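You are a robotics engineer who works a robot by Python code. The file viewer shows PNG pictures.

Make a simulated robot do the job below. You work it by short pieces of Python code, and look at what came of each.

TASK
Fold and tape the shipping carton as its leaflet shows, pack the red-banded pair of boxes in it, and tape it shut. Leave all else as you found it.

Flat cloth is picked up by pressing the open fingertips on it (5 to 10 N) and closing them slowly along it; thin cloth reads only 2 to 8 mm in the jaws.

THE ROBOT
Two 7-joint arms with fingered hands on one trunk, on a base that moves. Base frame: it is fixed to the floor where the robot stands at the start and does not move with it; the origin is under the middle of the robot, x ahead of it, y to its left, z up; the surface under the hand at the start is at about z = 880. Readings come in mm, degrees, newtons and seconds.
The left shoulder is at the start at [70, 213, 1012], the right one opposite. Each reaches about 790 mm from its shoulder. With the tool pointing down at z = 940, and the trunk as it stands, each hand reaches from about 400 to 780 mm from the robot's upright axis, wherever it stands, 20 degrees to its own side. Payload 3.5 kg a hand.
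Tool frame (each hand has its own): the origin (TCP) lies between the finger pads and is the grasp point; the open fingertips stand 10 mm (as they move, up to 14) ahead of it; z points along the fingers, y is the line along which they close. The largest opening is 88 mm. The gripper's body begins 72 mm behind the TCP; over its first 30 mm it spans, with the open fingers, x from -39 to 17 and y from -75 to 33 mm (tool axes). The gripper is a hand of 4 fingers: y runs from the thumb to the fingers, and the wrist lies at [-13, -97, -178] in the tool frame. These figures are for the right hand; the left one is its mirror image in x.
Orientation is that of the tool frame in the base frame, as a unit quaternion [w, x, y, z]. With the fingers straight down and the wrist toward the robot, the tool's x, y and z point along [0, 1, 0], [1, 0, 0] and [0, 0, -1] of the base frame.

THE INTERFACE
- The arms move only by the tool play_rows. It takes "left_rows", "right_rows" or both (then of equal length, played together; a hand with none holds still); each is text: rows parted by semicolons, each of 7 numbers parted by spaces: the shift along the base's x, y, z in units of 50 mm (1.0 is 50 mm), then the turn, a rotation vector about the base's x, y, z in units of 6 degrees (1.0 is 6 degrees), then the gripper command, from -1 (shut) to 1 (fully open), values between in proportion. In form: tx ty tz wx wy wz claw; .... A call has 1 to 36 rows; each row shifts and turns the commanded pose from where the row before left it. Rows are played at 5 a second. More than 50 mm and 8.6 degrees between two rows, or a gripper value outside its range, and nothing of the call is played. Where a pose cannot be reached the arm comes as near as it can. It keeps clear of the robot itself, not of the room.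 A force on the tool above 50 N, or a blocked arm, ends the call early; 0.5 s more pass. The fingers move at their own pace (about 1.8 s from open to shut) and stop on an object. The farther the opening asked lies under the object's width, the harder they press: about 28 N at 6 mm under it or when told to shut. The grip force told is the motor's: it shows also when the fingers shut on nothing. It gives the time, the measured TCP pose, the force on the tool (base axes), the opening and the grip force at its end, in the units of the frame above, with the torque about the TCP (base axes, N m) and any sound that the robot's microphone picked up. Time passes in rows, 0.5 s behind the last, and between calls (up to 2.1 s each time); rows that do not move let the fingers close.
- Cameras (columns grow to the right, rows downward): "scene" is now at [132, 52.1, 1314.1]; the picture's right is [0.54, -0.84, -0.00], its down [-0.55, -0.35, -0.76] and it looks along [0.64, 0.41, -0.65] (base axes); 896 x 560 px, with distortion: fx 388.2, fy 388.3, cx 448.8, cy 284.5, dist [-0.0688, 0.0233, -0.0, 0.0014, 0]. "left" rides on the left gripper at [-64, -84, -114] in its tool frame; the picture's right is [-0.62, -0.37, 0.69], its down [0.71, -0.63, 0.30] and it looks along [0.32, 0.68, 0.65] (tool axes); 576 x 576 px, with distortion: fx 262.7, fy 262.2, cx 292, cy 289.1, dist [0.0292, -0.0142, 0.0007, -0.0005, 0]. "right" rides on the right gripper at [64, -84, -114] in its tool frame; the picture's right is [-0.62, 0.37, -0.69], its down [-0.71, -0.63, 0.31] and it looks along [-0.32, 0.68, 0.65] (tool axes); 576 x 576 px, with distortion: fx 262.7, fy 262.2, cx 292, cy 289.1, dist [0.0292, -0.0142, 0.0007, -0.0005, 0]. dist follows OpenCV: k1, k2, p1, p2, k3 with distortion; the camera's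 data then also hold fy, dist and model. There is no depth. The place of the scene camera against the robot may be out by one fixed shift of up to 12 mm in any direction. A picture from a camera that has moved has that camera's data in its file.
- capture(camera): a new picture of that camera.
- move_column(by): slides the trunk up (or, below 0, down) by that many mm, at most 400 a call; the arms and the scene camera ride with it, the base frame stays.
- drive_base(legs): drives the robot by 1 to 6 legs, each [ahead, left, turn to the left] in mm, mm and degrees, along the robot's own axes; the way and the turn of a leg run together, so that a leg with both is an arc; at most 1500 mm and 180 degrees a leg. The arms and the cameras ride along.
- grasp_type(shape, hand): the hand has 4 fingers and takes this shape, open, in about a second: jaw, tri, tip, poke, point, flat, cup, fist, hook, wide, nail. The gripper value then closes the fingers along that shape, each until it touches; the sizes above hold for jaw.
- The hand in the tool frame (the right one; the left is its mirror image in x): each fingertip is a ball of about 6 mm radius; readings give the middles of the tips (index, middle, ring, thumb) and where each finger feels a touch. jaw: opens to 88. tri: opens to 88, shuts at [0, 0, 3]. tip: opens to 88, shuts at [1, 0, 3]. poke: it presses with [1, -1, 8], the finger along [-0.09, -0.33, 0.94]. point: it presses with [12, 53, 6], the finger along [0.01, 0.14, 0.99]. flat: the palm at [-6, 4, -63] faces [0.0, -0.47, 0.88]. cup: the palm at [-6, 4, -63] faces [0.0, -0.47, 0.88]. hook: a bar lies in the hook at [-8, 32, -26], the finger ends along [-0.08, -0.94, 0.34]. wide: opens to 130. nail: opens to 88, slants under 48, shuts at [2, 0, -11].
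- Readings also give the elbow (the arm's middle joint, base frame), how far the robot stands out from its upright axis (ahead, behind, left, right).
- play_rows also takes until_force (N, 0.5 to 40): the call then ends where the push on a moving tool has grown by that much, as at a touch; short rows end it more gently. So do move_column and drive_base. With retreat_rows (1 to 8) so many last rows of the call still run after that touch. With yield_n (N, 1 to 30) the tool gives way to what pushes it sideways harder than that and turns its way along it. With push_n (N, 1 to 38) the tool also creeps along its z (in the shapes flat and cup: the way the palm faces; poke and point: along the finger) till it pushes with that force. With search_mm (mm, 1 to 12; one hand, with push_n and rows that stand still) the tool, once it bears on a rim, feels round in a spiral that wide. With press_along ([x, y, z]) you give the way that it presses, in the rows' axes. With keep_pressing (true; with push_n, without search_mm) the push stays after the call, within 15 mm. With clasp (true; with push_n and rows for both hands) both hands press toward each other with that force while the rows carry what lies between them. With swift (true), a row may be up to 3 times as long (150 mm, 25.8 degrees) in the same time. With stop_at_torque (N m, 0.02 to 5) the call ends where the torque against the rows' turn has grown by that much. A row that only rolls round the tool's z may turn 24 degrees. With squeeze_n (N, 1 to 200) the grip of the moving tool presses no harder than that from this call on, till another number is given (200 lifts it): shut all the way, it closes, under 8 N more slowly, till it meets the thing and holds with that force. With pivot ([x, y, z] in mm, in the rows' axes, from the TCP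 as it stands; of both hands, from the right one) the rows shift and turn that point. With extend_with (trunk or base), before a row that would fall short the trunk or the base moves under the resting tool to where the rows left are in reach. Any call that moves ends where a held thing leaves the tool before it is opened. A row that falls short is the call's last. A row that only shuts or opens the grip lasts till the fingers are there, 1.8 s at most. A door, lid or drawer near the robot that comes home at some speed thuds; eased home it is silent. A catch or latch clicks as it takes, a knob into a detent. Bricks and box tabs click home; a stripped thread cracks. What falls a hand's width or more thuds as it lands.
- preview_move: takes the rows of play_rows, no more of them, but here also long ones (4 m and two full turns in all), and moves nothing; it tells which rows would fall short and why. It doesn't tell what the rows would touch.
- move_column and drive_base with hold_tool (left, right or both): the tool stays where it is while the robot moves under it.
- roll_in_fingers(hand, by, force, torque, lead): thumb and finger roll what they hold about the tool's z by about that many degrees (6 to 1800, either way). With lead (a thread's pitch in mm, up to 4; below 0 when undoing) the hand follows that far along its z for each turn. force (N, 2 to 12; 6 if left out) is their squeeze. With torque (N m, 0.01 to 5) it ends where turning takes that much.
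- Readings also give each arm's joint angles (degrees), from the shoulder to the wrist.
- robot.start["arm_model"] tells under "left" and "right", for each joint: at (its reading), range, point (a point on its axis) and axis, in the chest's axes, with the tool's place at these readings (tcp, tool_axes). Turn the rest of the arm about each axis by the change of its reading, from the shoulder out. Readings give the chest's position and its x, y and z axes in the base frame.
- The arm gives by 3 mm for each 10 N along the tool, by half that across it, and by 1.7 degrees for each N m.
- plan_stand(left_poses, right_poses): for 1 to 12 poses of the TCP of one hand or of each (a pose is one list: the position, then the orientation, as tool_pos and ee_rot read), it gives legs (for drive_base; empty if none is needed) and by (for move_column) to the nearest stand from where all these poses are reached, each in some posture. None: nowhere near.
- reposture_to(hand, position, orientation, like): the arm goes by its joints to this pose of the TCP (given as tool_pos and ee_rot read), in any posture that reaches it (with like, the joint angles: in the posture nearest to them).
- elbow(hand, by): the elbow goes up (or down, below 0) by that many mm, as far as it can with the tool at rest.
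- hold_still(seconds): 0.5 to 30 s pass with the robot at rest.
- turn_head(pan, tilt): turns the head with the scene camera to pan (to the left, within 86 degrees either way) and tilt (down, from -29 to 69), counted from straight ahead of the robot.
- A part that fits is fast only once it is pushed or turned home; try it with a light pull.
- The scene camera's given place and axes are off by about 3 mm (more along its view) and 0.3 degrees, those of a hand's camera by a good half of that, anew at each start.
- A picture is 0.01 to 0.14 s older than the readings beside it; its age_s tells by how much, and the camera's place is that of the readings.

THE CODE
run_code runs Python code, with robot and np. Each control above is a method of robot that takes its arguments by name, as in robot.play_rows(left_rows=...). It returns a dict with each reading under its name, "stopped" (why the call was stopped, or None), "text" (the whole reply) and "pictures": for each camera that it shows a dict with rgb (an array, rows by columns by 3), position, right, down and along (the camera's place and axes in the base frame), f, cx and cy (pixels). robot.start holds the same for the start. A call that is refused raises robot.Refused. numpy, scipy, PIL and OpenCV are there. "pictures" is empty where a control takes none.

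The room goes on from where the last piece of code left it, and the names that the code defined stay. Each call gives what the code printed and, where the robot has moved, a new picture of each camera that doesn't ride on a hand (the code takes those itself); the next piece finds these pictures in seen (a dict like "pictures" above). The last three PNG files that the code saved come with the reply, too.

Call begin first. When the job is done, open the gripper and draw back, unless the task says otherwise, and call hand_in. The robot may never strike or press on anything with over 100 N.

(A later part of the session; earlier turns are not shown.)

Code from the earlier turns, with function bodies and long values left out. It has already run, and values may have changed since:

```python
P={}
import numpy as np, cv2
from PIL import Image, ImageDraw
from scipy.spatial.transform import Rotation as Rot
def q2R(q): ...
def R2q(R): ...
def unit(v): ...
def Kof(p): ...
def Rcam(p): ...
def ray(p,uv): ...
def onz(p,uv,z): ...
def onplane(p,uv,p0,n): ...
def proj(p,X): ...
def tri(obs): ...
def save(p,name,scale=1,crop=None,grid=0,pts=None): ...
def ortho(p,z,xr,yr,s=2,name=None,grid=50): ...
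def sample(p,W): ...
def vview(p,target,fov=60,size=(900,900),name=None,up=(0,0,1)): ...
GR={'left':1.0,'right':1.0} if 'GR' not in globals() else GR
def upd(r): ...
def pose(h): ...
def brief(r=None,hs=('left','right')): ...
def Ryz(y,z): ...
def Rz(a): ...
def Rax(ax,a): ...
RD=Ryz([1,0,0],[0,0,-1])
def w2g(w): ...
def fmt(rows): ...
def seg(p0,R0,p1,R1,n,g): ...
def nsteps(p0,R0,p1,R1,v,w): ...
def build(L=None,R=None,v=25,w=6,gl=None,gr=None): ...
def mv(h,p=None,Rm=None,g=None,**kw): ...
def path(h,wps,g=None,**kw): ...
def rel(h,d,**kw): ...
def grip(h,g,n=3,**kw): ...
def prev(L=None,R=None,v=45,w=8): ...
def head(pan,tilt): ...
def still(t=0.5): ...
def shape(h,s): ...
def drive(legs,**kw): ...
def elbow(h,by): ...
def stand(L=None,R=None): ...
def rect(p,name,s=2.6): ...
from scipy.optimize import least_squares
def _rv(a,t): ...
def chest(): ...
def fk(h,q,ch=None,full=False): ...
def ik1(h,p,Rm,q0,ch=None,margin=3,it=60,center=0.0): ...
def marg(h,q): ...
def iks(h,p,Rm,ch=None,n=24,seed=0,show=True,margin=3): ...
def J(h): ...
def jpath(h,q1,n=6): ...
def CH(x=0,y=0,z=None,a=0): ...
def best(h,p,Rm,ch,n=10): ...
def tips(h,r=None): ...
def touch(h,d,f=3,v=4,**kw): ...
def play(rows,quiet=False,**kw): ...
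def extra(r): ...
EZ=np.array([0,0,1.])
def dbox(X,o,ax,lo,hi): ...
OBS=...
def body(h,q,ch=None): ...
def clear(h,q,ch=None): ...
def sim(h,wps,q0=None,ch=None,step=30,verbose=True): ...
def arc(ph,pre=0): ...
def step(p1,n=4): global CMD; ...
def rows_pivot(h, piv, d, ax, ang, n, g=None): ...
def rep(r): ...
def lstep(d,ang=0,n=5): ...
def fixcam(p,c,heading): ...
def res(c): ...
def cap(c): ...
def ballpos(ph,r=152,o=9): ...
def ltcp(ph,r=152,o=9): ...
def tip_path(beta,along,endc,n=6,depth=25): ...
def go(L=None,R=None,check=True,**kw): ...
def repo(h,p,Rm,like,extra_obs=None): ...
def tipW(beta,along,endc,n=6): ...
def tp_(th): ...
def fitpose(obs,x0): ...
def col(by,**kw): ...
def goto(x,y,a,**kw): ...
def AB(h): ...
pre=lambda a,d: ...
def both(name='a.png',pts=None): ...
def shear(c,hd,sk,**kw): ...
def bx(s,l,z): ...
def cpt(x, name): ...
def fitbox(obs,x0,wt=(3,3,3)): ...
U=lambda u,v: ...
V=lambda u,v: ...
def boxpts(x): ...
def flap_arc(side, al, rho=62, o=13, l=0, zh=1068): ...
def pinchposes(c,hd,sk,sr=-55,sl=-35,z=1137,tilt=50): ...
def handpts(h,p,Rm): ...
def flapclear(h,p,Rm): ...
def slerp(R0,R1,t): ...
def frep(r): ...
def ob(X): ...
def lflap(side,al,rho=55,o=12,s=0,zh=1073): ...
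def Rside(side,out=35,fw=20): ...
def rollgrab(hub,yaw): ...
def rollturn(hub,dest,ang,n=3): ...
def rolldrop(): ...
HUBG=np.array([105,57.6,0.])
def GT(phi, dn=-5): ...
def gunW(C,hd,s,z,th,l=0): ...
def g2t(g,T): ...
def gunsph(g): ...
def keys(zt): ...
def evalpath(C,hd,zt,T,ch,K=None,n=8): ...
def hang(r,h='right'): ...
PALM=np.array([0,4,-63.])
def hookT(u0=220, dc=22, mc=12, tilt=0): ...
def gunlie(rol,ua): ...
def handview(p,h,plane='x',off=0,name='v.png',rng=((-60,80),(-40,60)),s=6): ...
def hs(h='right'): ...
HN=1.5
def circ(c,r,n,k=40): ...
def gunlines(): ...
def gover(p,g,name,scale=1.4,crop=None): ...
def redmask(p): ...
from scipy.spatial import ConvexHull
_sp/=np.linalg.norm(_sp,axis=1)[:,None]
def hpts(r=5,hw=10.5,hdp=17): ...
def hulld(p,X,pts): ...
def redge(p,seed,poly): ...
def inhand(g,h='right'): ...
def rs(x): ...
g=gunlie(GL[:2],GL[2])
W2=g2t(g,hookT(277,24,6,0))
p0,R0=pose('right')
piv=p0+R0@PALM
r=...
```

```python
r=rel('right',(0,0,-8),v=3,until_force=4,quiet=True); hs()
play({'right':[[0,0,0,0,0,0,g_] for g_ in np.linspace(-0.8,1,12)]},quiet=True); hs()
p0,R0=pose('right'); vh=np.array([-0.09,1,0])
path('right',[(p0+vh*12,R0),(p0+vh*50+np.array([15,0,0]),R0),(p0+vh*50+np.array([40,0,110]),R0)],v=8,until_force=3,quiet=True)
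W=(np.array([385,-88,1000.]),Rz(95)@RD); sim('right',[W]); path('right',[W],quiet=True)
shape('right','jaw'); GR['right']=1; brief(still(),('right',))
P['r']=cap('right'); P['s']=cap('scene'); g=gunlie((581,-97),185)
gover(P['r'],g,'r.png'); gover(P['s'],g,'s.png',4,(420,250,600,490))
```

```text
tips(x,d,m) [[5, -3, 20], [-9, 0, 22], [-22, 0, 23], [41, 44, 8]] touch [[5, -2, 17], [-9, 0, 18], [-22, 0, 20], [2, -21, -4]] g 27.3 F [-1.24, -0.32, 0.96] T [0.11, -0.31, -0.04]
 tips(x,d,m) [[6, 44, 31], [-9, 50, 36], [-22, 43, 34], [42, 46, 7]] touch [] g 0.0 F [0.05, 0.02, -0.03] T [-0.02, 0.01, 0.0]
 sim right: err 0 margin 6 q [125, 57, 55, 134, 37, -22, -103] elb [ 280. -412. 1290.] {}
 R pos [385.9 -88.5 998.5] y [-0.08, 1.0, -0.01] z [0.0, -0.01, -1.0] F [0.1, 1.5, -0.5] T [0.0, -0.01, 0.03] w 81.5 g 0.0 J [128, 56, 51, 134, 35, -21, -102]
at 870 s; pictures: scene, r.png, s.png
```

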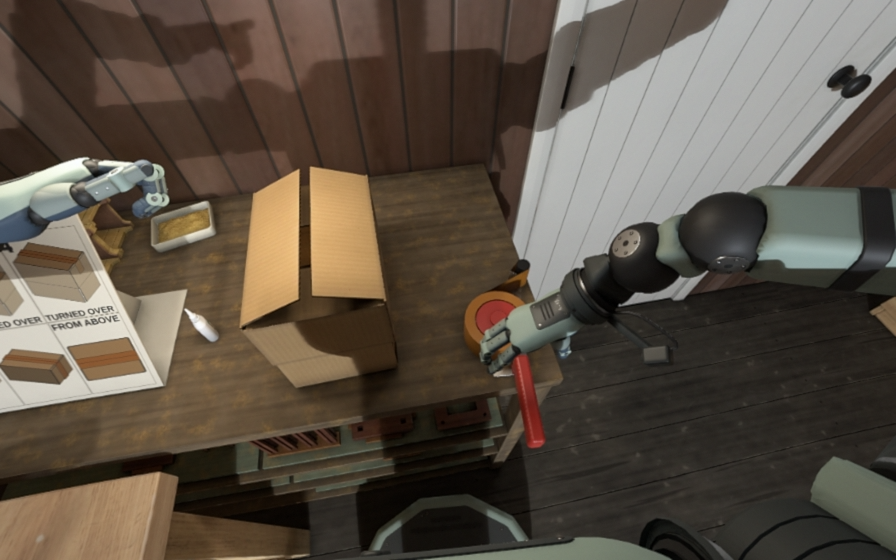

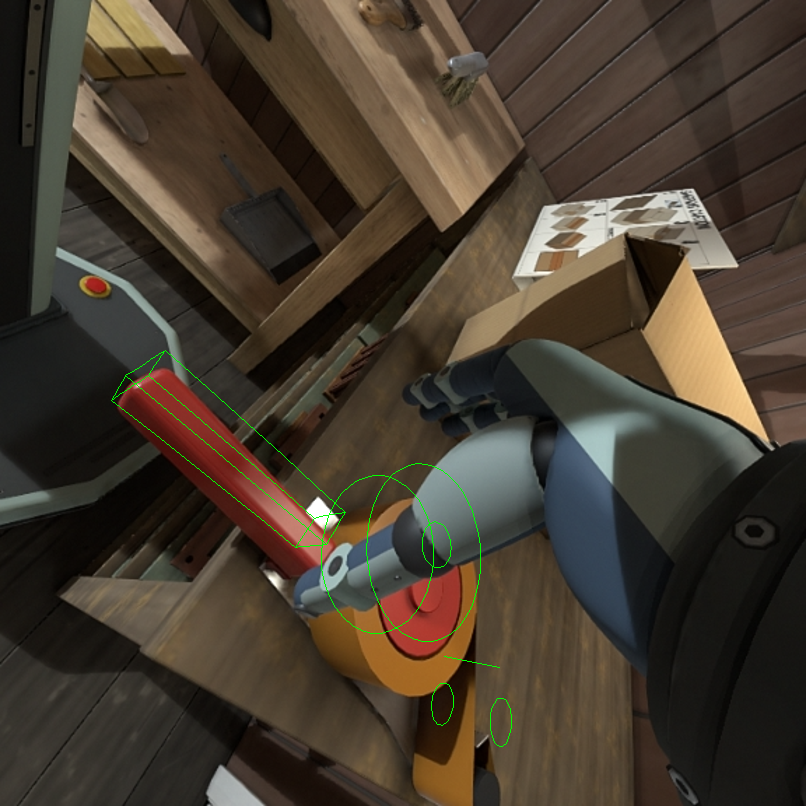

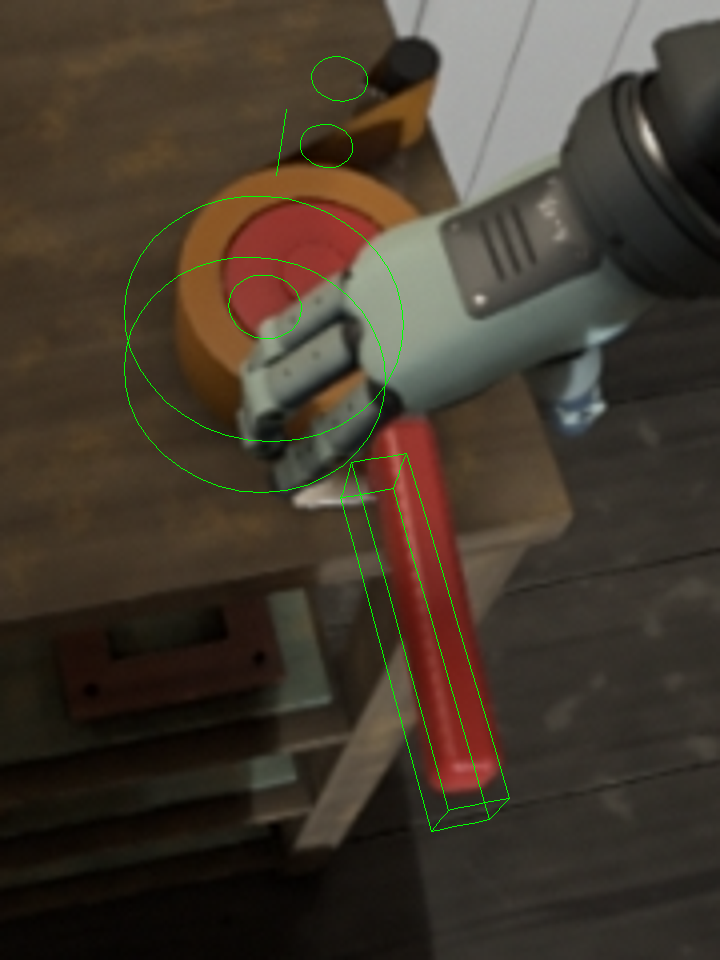

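```python
GF={'rol':np.array([0,0,-25.]),'knob':np.array([105,57.6,-29.]),'end':np.array([290,27.5,-15.])}
def fitlie(obs,x0):
    def rs(x):
        g=gunlie(x[:2],x[2]); return np.concatenate([np.array(proj(p,g[0]+g[1]@GF[k]))-np.array(uv) for p,k,uv in obs])
    o=least_squares(rs,x0); print('lie',np.round(o.x,1),np.round(o.fun,1)); return o.x
GL=fitlie([(P['s'],'rol',(522.3,264.5)),(P['s'],'knob',(498.3,315.8)),(P['s'],'end',(537.5,440.8)),(P['r'],'knob',(429/1.4,589/1.4))],[590,-130,178])
g=gunlie(GL[:2],GL[2]); gover(P['r'],g,'r.png')
def jawT(u0=197,dn=0): return np.array([u0,27.5,dn]),np.eye(3)
W=g2t(g,jawT(197,1)); print(np.round(W[0]))
mv('right',W[0]+EZ*55,W[1],g=w2g(50),quiet=True); r=mv('right',W[0],W[1],v=6,until_force=3,quiet=True)
grip('right',-1,4,quiet=True,squeeze_n=20)
def js(h='right',t=0.5):
    r=still(t); print(' tips',np.round(r[h+'_fingertips']).astype(int).tolist(),'g',r[h+'_grasp_force'],'F',r[h+'_mean force'],'T',r[h+'_wrist_torque']); return r
for i in range(4): r=js()
brief(r,('right',)); P['r']=cap('right'); P['J0']=P['r']; gover(P['r'],g,'r2.png')
```

```text
lie [ 587.4 -132.2  178.4] [ 1.5  0.4  0.9  2.1  1.   0.7  3.8 -0.3]
[391. -99. 909.]
 tips [[6, 12, 3], [-9, 12, 3], [-24, 12, 0], [0, -16, 2]] g 19.9 F [-0.49, 0.7, 0.12] T [-0.04, 0.02, 0.09]
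 tips [[6, 12, 3], [-9, 12, 3], [-24, 12, 0], [0, -16, 2]] g 20.0 F [-0.68, 0.77, 0.17] T [0.0, 0.01, 0.09]
 tips [[6, 12, 3], [-9, 12, 3], [-24, 12, 0], [0, -16, 2]] g 19.9 F [-0.18, 0.37, 0.54] T [0.02, 0.01, 0.06]
 tips [[6, 12, 3], [-9, 12, 3], [-23, 12, 0], [0, -16, 2]] g 20.5 F [-0.74, 0.66, -0.15] T [0.0, 0.03, 0.07]
 R pos [392.6 -97.7 911.2] y [0.02, 1.0, 0.0] z [0.0, 0.0, -1.0] F [0.0, 2.2, 0.2] T [0.0, 0.03, 0.07] w 13.5 g 20.5 J [112, 56, 45, 130, 28, -7, -111]
at 878 s; pictures: scene, r.png, r2.png
```

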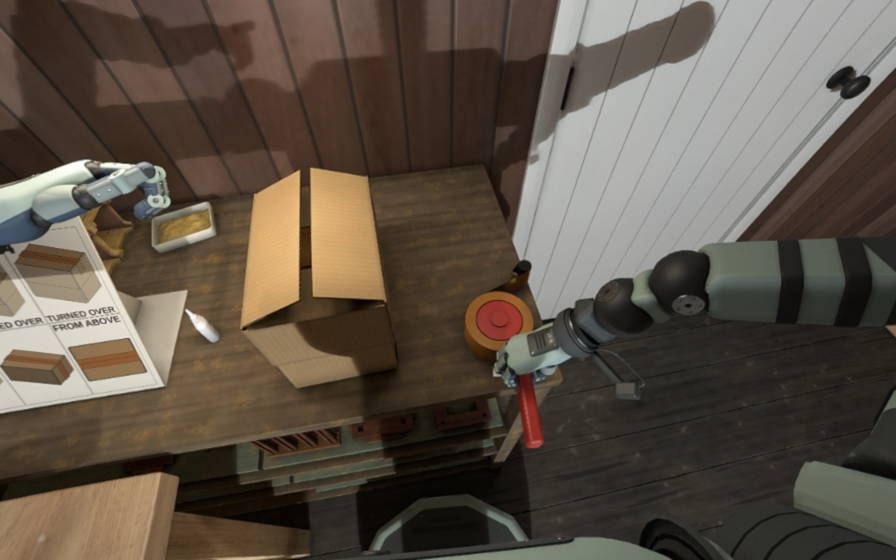

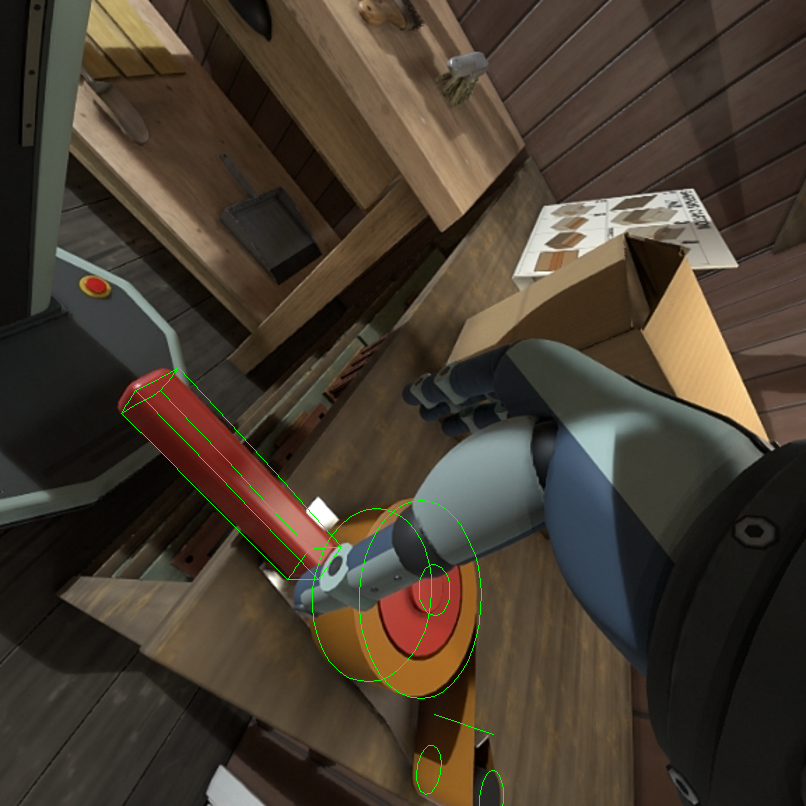

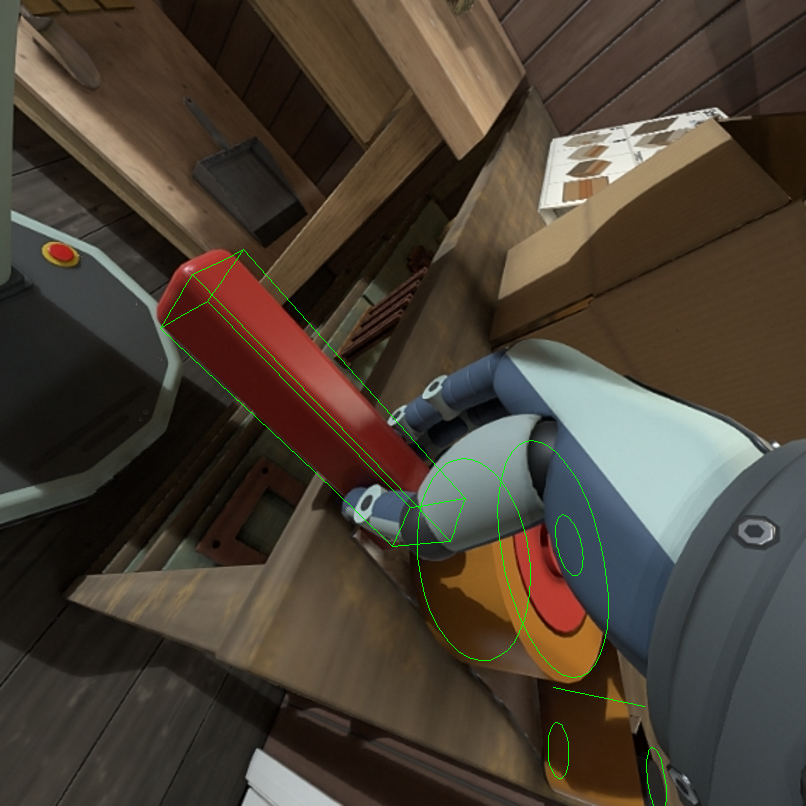

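```python
p0,R0=pose('right'); mv('right',np.array([450,-80,p0[2]]),R0,v=8,quiet=True); js()
ims=[]
for i in range(4):
    rel('right',(0,0,8),v=3,quiet=True); js(t=1)
P['r']=cap('right'); p1,R1=pose('right'); g1=(p1-R1@np.array([197,27.5,1]),R1); gover(P['r'],g1,'r.png')
js(t=3); P['r']=cap('right'); gover(P['r'],g1,'r2.png')
```

```text
tips [[6, 13, 4], [-10, 12, 4], [-23, 12, 0], [1, -17, 3]] g 20.3 F [0.63, -0.79, 0.03] T [0.02, -0.01, -0.07]
 tips [[6, 13, 4], [-8, 12, 4], [-23, 12, 1], [0, -17, 2]] g 20.6 F [-0.17, -0.54, -2.65] T [-0.09, 0.04, -0.02]
 tips [[6, 13, 4], [-8, 12, 4], [-23, 12, 1], [0, -17, 2]] g 19.7 F [0.02, -0.18, -3.02] T [-0.11, 0.07, -0.02]
 tips [[4, 12, 4], [-8, 12, 4], [-23, 12, 1], [-1, -17, 2]] g 19.9 F [-0.41, -0.06, -3.14] T [-0.11, 0.13, 0.03]
 tips [[4, 12, 4], [-8, 12, 4], [-23, 12, 1], [-1, -17, 2]] g 20.5 F [-0.19, 0.04, -3.21] T [-0.08, 0.1, 0.03]
 tips [[4, 12, 4], [-8, 12, 4], [-23, 12, 1], [1, -17, 2]] g 20.4 F [0.03, 0.29, -3.03] T [-0.07, 0.12, 0.04]
at 891 s; pictures: scene, r.png, r2.png
```

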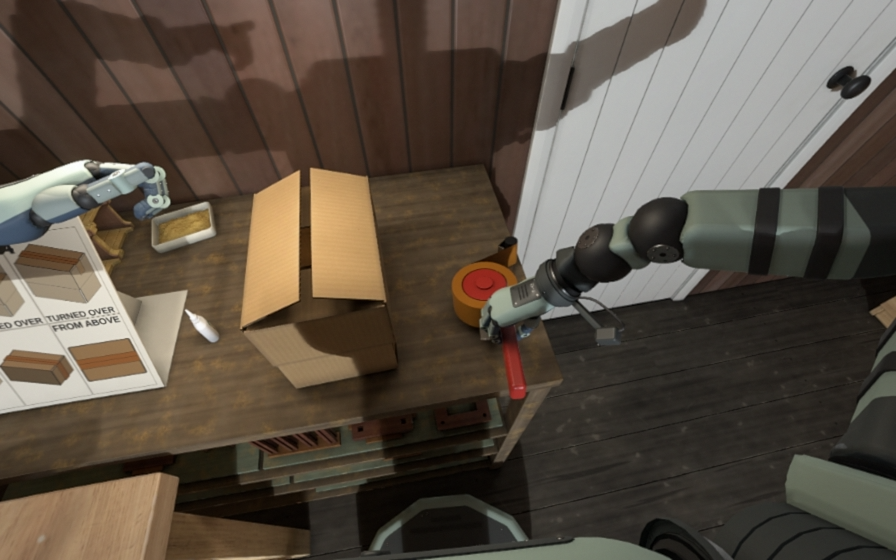

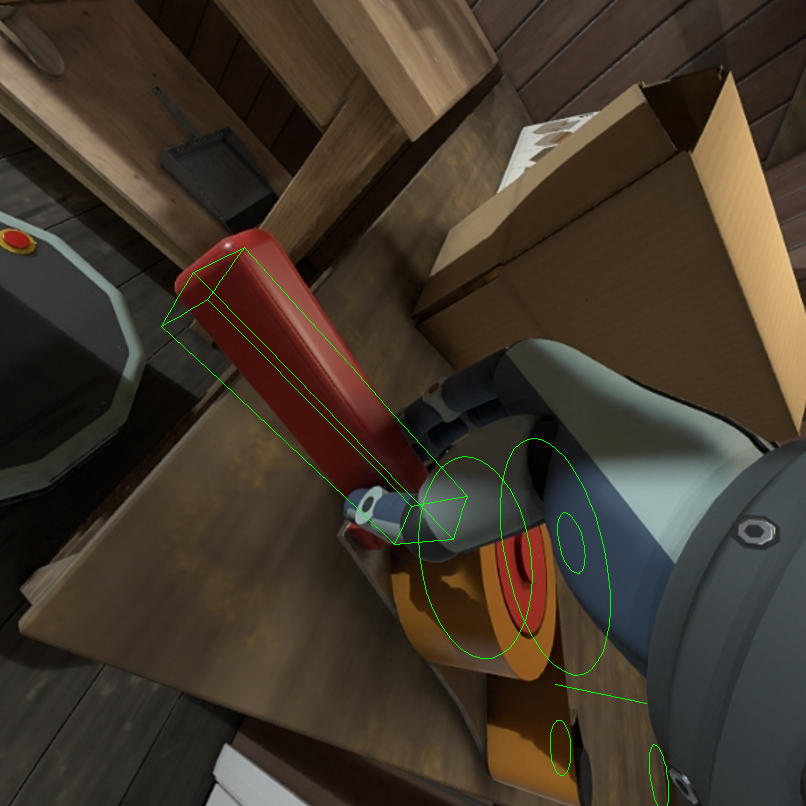

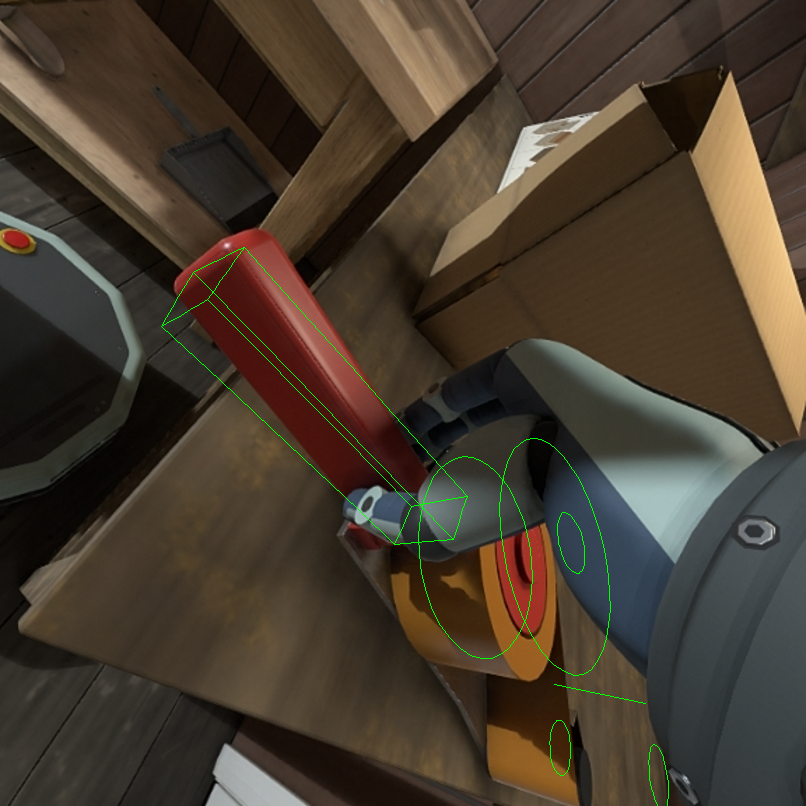

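```python
def gunYE(psi,e):
    p_,e_=np.radians([psi,e]); u=np.array([np.cos(p_)*np.cos(e_),np.sin(p_)*np.cos(e_),np.sin(e_)]); v=np.array([np.sin(p_),-np.cos(p_),0]); return np.column_stack([u,v,np.cross(u,v)])
def gunAt(X,loc,G): return np.array(X,float)-G@np.array(loc,float),G
TJ=jawT(197,1)
E0=np.array([612,-147,880.])
G1=[gunAt((655,-110,880),(-5,0,30),gunYE(178,12)),gunAt((660,-120,880),(-5,0,30),gunYE(160,14)),gunAt((640,-150,880),(-5,0,30),gunYE(145,16)),gunAt(E0,(40,8,30),gunYE(138,18))]
G2=[gunAt(E0,(40,8,30),gunYE(a,e)) for a,e in ((132,30),(120,45),(105,60),(97,72),(95,85))]
W1=[g2t(g,TJ) for g in G1]; W2=[g2t(g,TJ) for g in G2]
print(np.round(pose('right')[0]),[np.round(w[0]).tolist() for w in W1+W2])
def cartd(X,C=(548,184),hd=8.7,zt=1100):
    A_,B_=AB(hd); return dbox(X,np.array([C[0],C[1],0.]),[A_,B_,EZ],(-120,-85,880),(120,85,zt))
print([round((cartd(gunsph(g)[0])-gunsph(g)[1]).min()) for g in G1+G2])
sim('right',W1); sim('right',W1+W2)
path('right',W1,v=8,w=3,quiet=True); js()
P['r']=cap('right'); gover(P['r'],G1[-1],'r.png'); P['s']=cap('scene'); gover(P['s'],G1[-1],'s.png',4,(400,200,620,420))
```

```text
[449. -81. 944.] [[465.0, -76.0, 950.0], [492.0, -30.0, 957.0], [503.0, -21.0, 964.0], [521.0, -39.0, 956.0], [545.0, -44.0, 984.0], [584.0, -59.0, 1012.0], [617.0, -90.0, 1030.0], [629.0, -124.0, 1038.0], [633.0, -160.0, 1039.0]]
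[88, 67, 36, 49, 59, 85, 135, 187, 221]
 sim right: err 0 margin 31 q [107, 43, 59, 108, 27, -9, -64] elb [ 351. -359. 1257.] {}
 sim right: err 0 margin 31 q [72, 60, 83, 80, -15, -38, -12] elb [ 287. -417. 1147.] {}
 tips [[4, 12, 4], [-8, 12, 4], [-24, 12, -1], [-1, -17, 1]] g 19.8 F [0.66, -0.19, -1.96] T [-0.11, -0.04, 0.08]
at 896 s; pictures: scene, r.png, s.png
```

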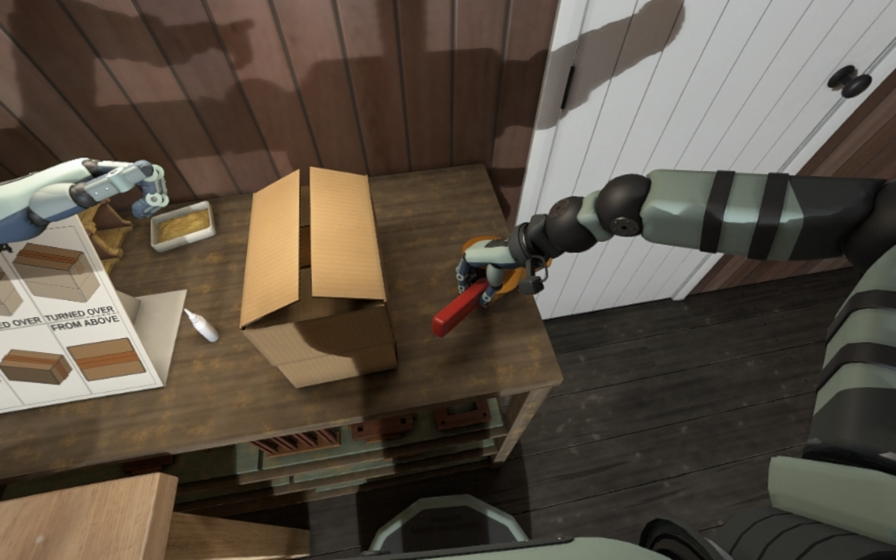

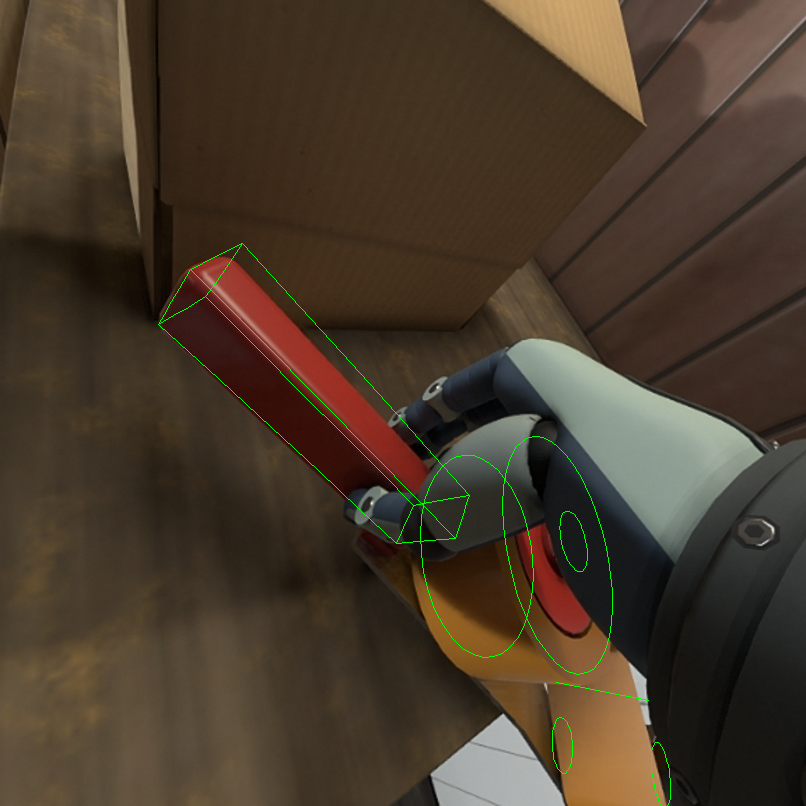

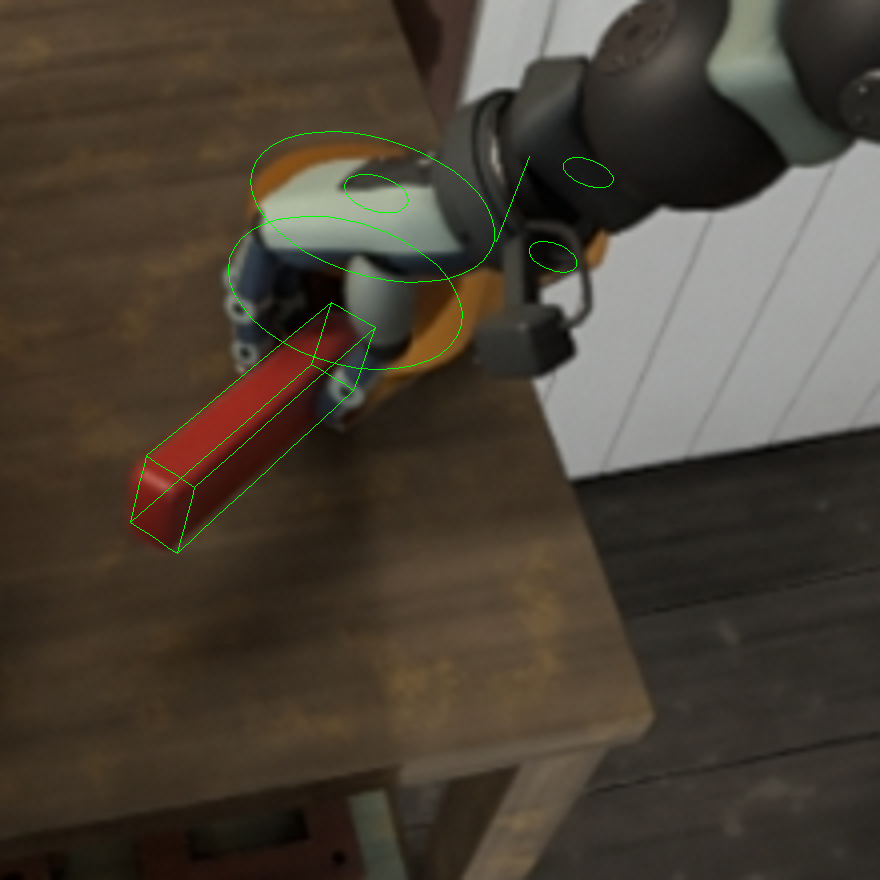

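```python
for w_ in W2:
    path('right',[w_],v=8,w=4,quiet=True); js()
P['r']=cap('right'); gover(P['r'],G2[-1],'r.png'); P['s']=cap('scene'); gover(P['s'],G2[-1],'s.png',4,(450,130,670,350))
```

```text
tips [[4, 12, 4], [-8, 12, 4], [-24, 12, -1], [0, -16, 2]] g 19.9 F [0.5, -0.76, -2.55] T [-0.06, 0.02, -0.02]
 tips [[3, 11, 4], [-8, 12, 4], [-23, 12, -1], [0, -16, 2]] g 20.4 F [0.54, -0.59, -2.48] T [-0.05, 0.05, 0.02]
 tips [[3, 11, 4], [-8, 12, 4], [-24, 12, -1], [0, -16, 2]] g 20.1 F [0.24, -1.31, -3.27] T [-0.05, 0.08, -0.02]
 tips [[3, 11, 4], [-8, 12, 4], [-24, 12, -1], [-1, -17, 3]] g 19.7 F [-0.27, -0.97, -3.98] T [-0.08, 0.05, 0.0]
 tips [[2, 12, 4], [-10, 12, 3], [-24, 12, 1], [-1, -17, 2]] g 19.8 F [0.2, -0.49, -3.62] T [-0.02, -0.01, -0.01]
at 908 s; pictures: scene, r.png, s.png
```

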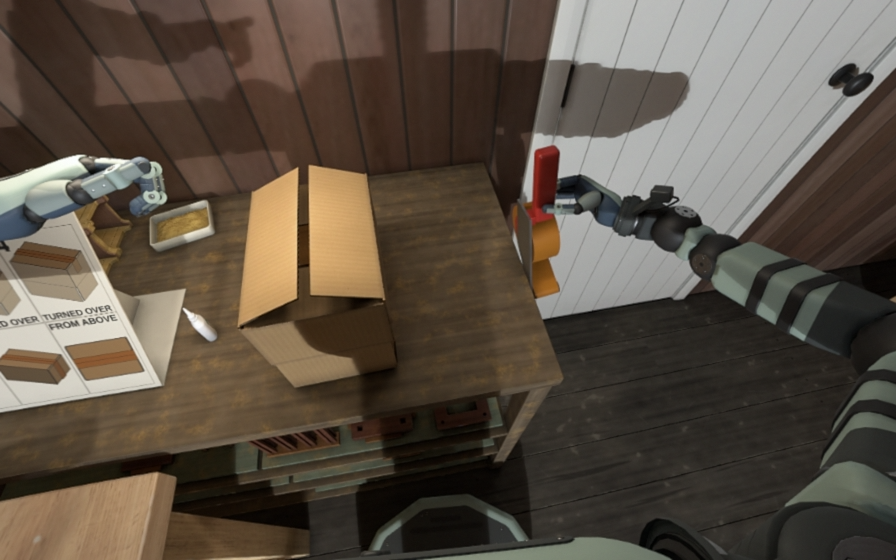

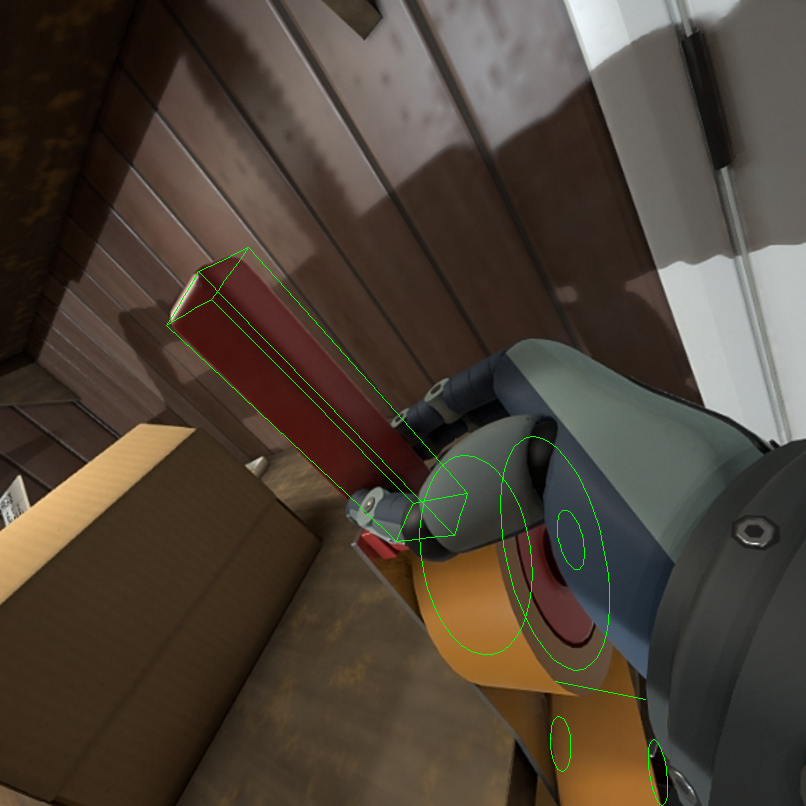

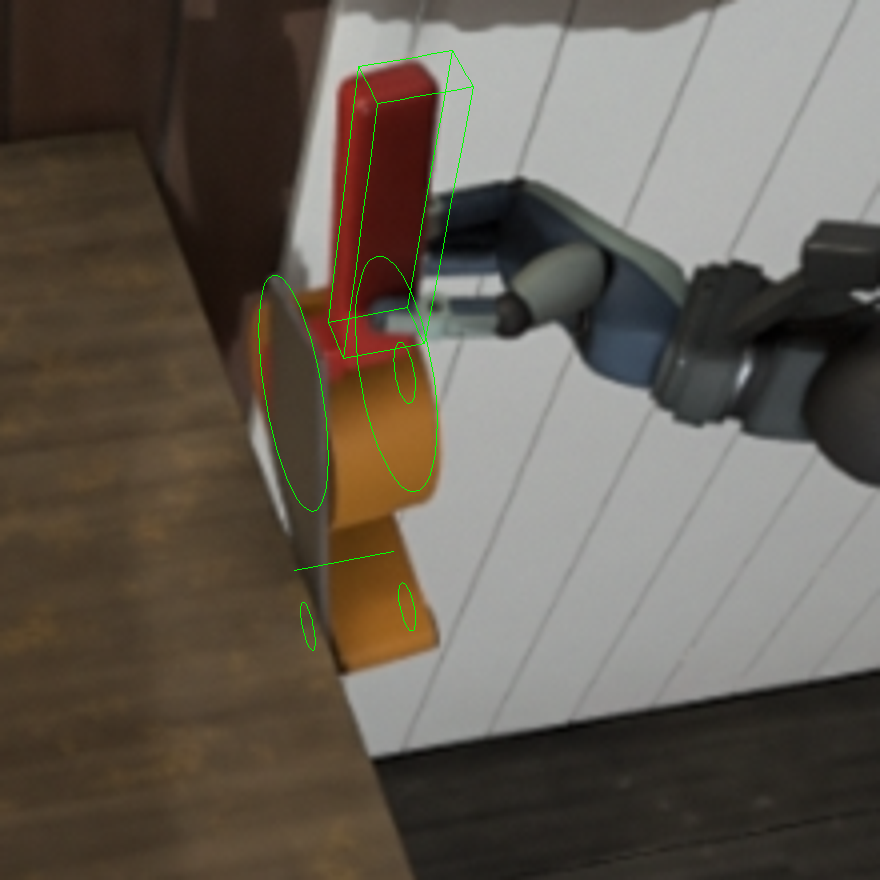

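```python
rel('right',(0,-10,3),v=4,quiet=True); js()
rel('right',(0,0,110),v=12,quiet=True)
gA=gunW((560,-50),5,0,960,90); W=g2t(gA,TJ); sim('right',[W]); path('right',[W],v=12,w=3,quiet=True); r=js(t=2); brief(r,('right',))
def gnow(T=None):
    T=T or TJ; p1,R1=pose('right'); G=R1@T[1].T; return p1-G@T[0],G
P['r']=cap('right'); gover(P['r'],gnow(),'r.png'); P['s']=cap('scene'); c=proj(P['s'],gnow()[0]+EZ*150).astype(int); CR=(c[0]-110,c[1]-125,c[0]+110,c[1]+125); gover(P['s'],gnow(),'s.png',4,CR); print(CR)
```

```text
tips [[6, 13, 4], [-12, 14, 4], [-24, 13, 0], [-1, -16, 2]] g 20.0 F [-0.38, -0.3, -3.97] T [0.0, 0.05, -0.02]
 sim right: err 0 margin 35 q [87, 62, 81, 109, -9, -11, -5] elb [ 288. -425. 1186.] {}
 tips [[8, 10, 4], [-10, 11, 3], [-23, 9, -1], [1, -18, 3]] g 19.9 F [0.11, -0.02, -4.29] T [-0.04, 0.05, 0.01]
 R pos [ 589.3  -47.6 1158. ] y [1.0, 0.09, 0.0] z [-0.09, 1.0, -0.0] F [-0.2, 0.2, -3.7] T [-0.04, 0.05, 0.01] w 11.7 g 19.9 J [82, 62, 89, 109, -6, -12, -7]
(np.int64(377), np.int64(76), np.int64(597), np.int64(326))
at 917 s; pictures: scene, r.png, s.png
```

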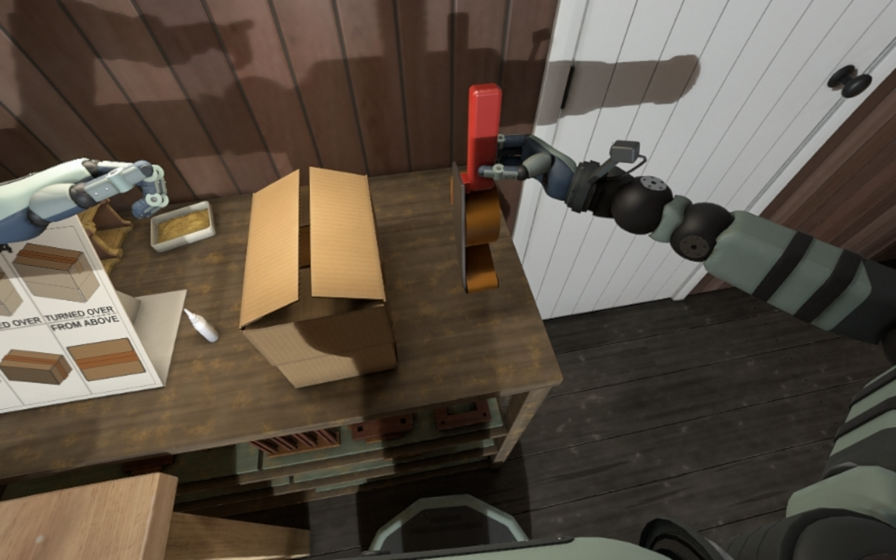

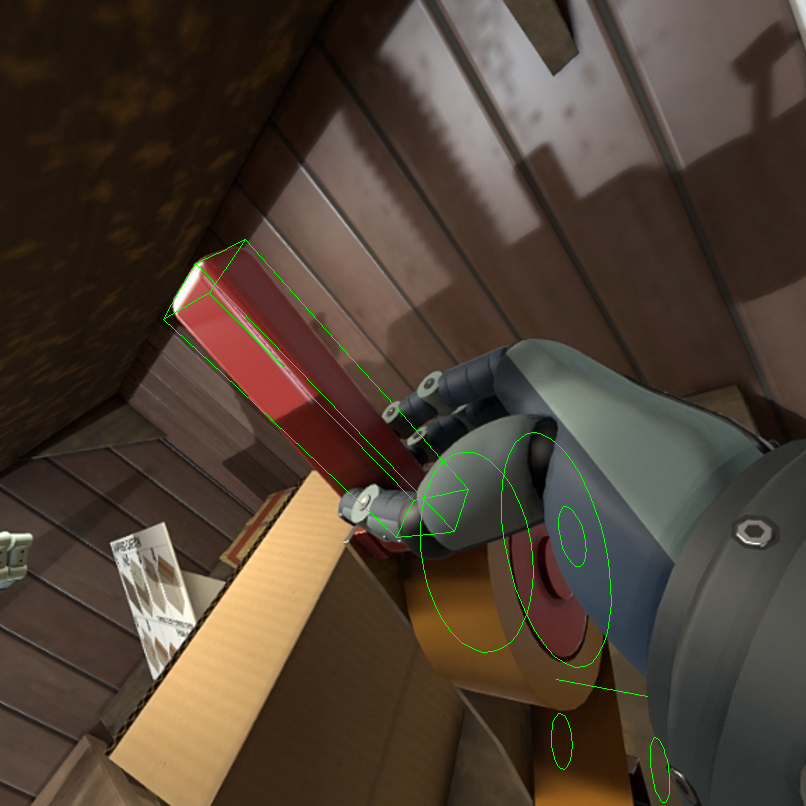

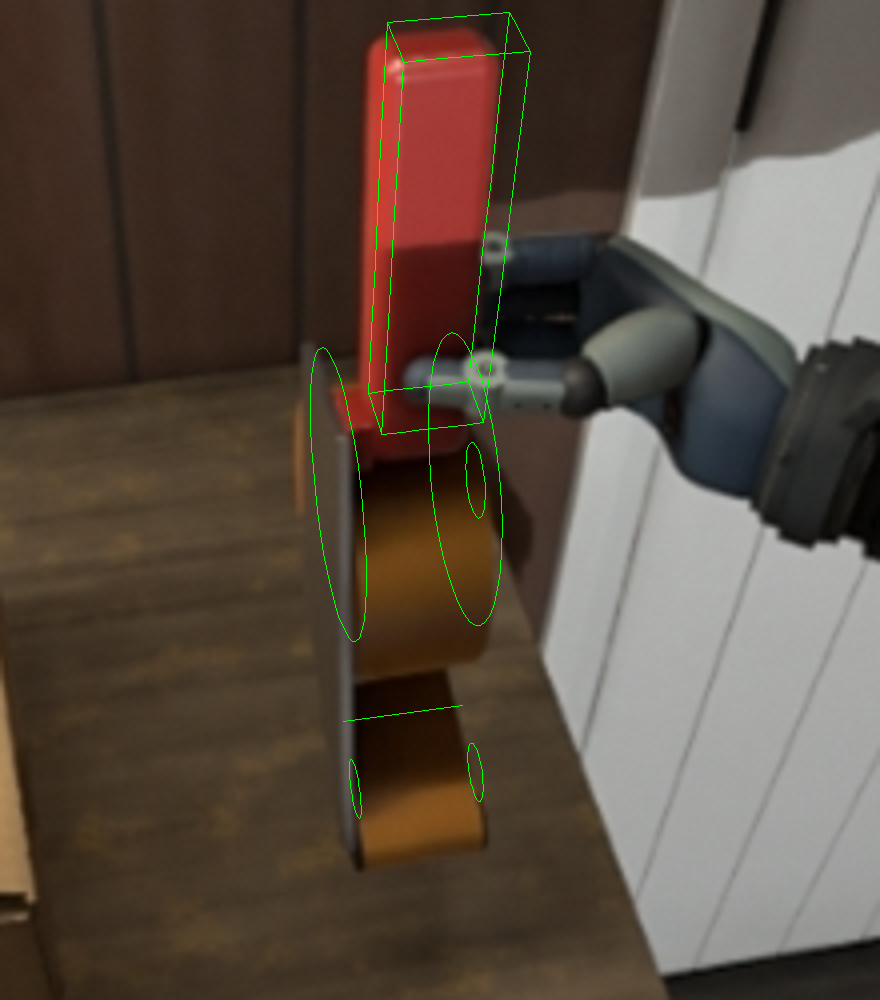

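```python
def hpts(r=5,hw=10.5,hdp=17,u1=299): return np.array([np.array([u,27.5+a*(hw-r),HN+b*(hdp-r)])+r*s for u in (168+r,u1-r) for a in (-1,1) for b in (-1,1) for s in _sp])
PARTS={'handle':hpts(),'roll':np.array(circ(HUBG,54,-24,60)+circ(HUBG,54,24,60)),'roller':np.array(circ((0,0),12,-25)+circ((0,0),12,26)),'hub':np.array(circ(HUBG,36.5,-24,60)),'knob':np.array(circ(HUBG,14,-29))}
def gunlines():
    L=[]; cs=[[u,27.5+a*10.5,HN+b*17] for u in (168,299) for a in (-1,1) for b in (-1,1)]
    for i in range(8):
        for j in range(i):
            if sum(np.array(cs[i])!=np.array(cs[j]))==1: L.append([np.array(cs[i])+(np.array(cs[j])-np.array(cs[i]))*t for t in np.linspace(0,1,6)])
    L+= [circ(HUBG,54,-24),circ(HUBG,54,24),circ(HUBG,14,-29),circ(HUBG,36.5,-24),circ((0,0),12,-25),circ((0,0),12,26),[np.array([11.8,26,-25.]),np.array([11.8,26,25.])]]
    return L
GP0=np.array([197,27.5,1.])
def gx(x,tp):  # gun pose from in-hand parameters: shift (tool mm), rotation about the pinch (deg)
    G=tp[1]@Rot.from_rotvec(np.radians(x[3:6])).as_matrix(); return tp[0]+tp[1]@x[:3]-G@GP0,G
def fitin(obs,x0,tp=None,wt=(8,3,4,10,10,10)):
    tp=tp or pose('right'); x0=np.array(x0,float)
    def rs(x):
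        g=gx(x,tp); return np.r_[np.concatenate([hulld(p,g[0]+PARTS[k]@g[1].T,np.array(pts,float)) for p,k,pts in obs]),(x-x0)/np.array(wt)]
    o=least_squares(rs,x0,loss='soft_l1',f_scale=1.5); print('inhand',np.round(o.x,1),'rms',np.round(np.std(o.fun[:-6]),1),'roller',np.round(gx(o.x,tp)[0],1)); return o.x
def Z(pts,s=1.4,o=(0,0)): return np.array(pts,float)/s-0.5+np.array(o[:2],float)
obs=[(P['s'],'handle',Z([(366,60),(363,200),(360,350),(420,30),(470,29),(497,70),(488,200),(474,340)],4,CR)),
(P['s'],'roller',Z([(380,865),(470,851),(487,830),(357,850)],4,CR)),(P['s'],'roll',Z([(380,676),(460,663),(498,560),(295,470)],4,CR)),
(P['r'],'handle',Z([(172,312),(250,400),(320,472),(240,250),(310,338),(385,430),(190,270)])),(P['r'],'roll',Z([(407,600),(425,655),(470,690),(540,707),(585,695)])),(P['r'],'hub',Z([(512,560),(525,610),(565,657)]))]
XH=fitin(obs,[0,-2,0,0,0,0]); g=gx(XH,pose('right')); gover(P['r'],g,'r.png'); gover(P['s'],g,'s.png',4,CR)
```

```text
inhand [-2.  -5.2  6.1  2.   0.1  6. ] rms 1.7 roller [536.5 -48.3 962.9]
at 917 s; pictures: r.png, s.png
```

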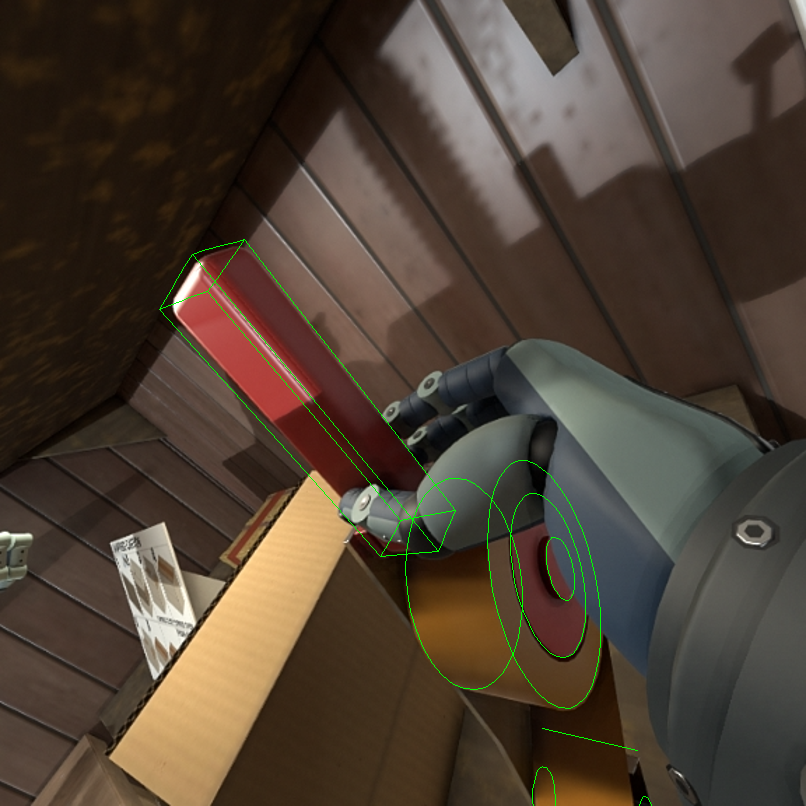

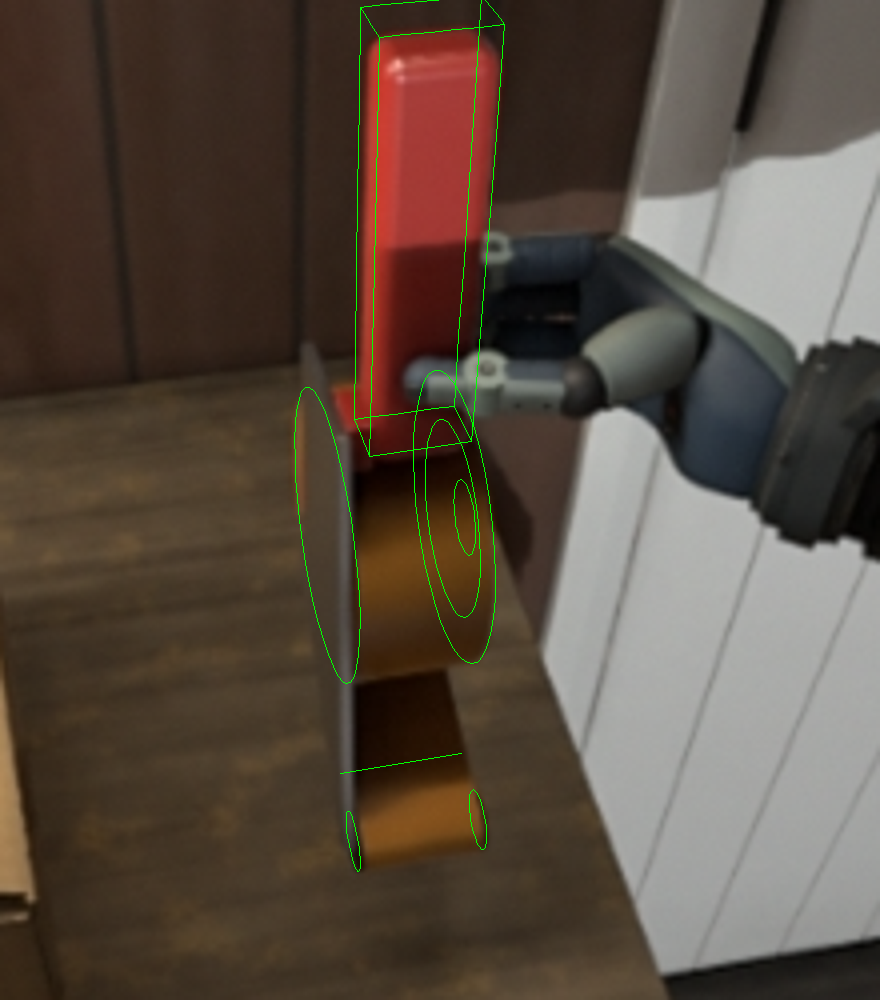

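```python
from scipy.ndimage import map_coordinates
HMASK=Z([(330,490),(355,470),(375,395),(430,360),(520,325),(806,420),(830,830),(645,830),(635,695),(583,630),(543,565),(535,540),(450,575),(395,570),(330,525)]).astype(np.float32)
PARTS['handle']=hpts(u1=296)
def sdist(m):
    m=cv2.morphologyEx(m.astype(np.uint8),cv2.MORPH_CLOSE,np.ones((5,5))); m=cv2.morphologyEx(m,cv2.MORPH_OPEN,np.ones((3,3)))
    a=cv2.distanceTransform(1-m,cv2.DIST_L2,5); b=cv2.distanceTransform(m,cv2.DIST_L2,5); return np.where(m>0,0.5-b,a-0.5)
def silh(p,g,k,step=6):
    X=PARTS[k]; uv=np.array(proj(p,g[0]+X@g[1].T)); I=ConvexHull(uv).vertices; out=[]
    for a,b in zip(I,np.roll(I,-1)):
        n=max(1,int(np.linalg.norm(uv[a]-uv[b])/step))
        out+=[X[a]+(X[b]-X[a])*t/n for t in range(n)]
    return np.array(out)
def track(x0=None,show='r.png',wt=(10,4,5,10,10,20),quiet=False):
    global XH
    p=P['r']=cap('right'); tp=pose('right'); a=cv2.GaussianBlur(p['rgb'],(3,3),0).astype(float)+2; R_,G_,B_=a[...,0],a[...,1],a[...,2]
    red=sdist((R_>1.62*G_)&(B_>0.72*G_)); org=sdist((B_<0.62*G_)&(R_>1.3*G_)&(B_<0.42*R_))
    x=np.array(XH if x0 is None else x0,float); xp=x.copy()
    for it,fs in enumerate((8,4,2,1.5)):
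        g=gx(x,tp); S=[]
        for k,D in (('handle',red),('hub',red),('roll',org)):
            X=silh(p,g,k); uv=np.array(proj(p,g[0]+X@g[1].T))
            ok=np.array([cv2.pointPolygonTest(HMASK,tuple(q),False)<0 and 2<q[0]<573 and 2<q[1]<573 for q in uv.astype(float)])
            if k=='handle': ok&=X[:,0]>200
            if k=='roll': ok&=(X[:,2]>10)&(X[:,0]>108)
            S.append((X[ok],D,1/np.sqrt(max(ok.sum(),10)/20)))
        def rs(x):
            g=gx(x,tp); r=[]
            for X,D,w in S:
                if len(X): uv=np.array(proj(p,g[0]+X@g[1].T)).reshape(-1,2); r.append(w*map_coordinates(D,[uv[:,1],uv[:,0]],order=1,mode='nearest'))
            return np.r_[np.concatenate(r),(x-xp)/np.array(wt)*1.5]
        o=least_squares(rs,x,loss='cauchy',f_scale=fs,diff_step=None,x_scale=1.0); x=o.x
    XH=x; g=gx(x,tp)
    if not quiet: print('inhand',np.round(x,1),'med',np.round(np.median(abs(o.fun[:-6])),1),'roller',np.round(g[0],1))
    if show: gover(p,g,show)
    return g
g=track()
p0,R0=pose('right'); ims=[]
for th in (120,150,175,90):
    Rm=gunW((0,0),5,0,0,th)[1]; mv('right',p0,Rm,w=4,quiet=True); print('theta',th); js(t=1); g=track(show=None); ims.append(np.array(gover(P['r'],g,None,1)))
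Image.fromarray(np.vstack([np.hstack(ims[:2]),np.hstack(ims[2:])])).save('a.png')
```

```text
inhand [-0.9 -4.7  6.1  2.9 -0.1  7. ] med 0.6 roller [533.7 -50.2 964.8]
theta 120
 tips [[8, 10, 3], [-9, 12, 3], [-23, 12, -2], [0, -18, 2]] g 20.0 F [0.4, -0.05, -3.84] T [-0.01, -0.12, 0.0]
inhand [-0.2 -5.1  5.5  2.2 -0.3  0.7] med 0.5 roller [ 459.7  -54.  1006.5]
theta 150
 tips [[6, 10, 4], [-9, 12, 3], [-23, 14, -1], [-1, -17, 3]] g 20.1 F [0.21, -0.1, -4.0] T [0.03, -0.26, 0.0]
inhand [-0.7 -1.5  7.8  6.8 -3.6 -0.2] med 0.8 roller [ 406.4  -71.5 1081.3]
theta 175
 tips [[4, 11, 4], [-9, 12, 3], [-23, 13, -2], [0, -17, 3]] g 20.1 F [-0.03, 0.14, -4.32] T [0.0, -0.34, -0.04]
inhand [-0.9 -2.2  5.1  3.5 -3.4 -0.6] med 0.5 roller [ 391.9  -75.6 1167.8]
theta 90
 tips [[4, 14, 4], [-8, 12, 3], [-23, 11, -2], [1, -16, 2]] g 20.2 F [-0.18, -0.22, -3.91] T [0.0, 0.06, 0.0]
inhand [-2.5 -3.6  3.9  4.   0.3  7. ] med 0.6 roller [532.2 -52.1 963.5]
at 932 s; pictures: scene, r.png, a.png
```

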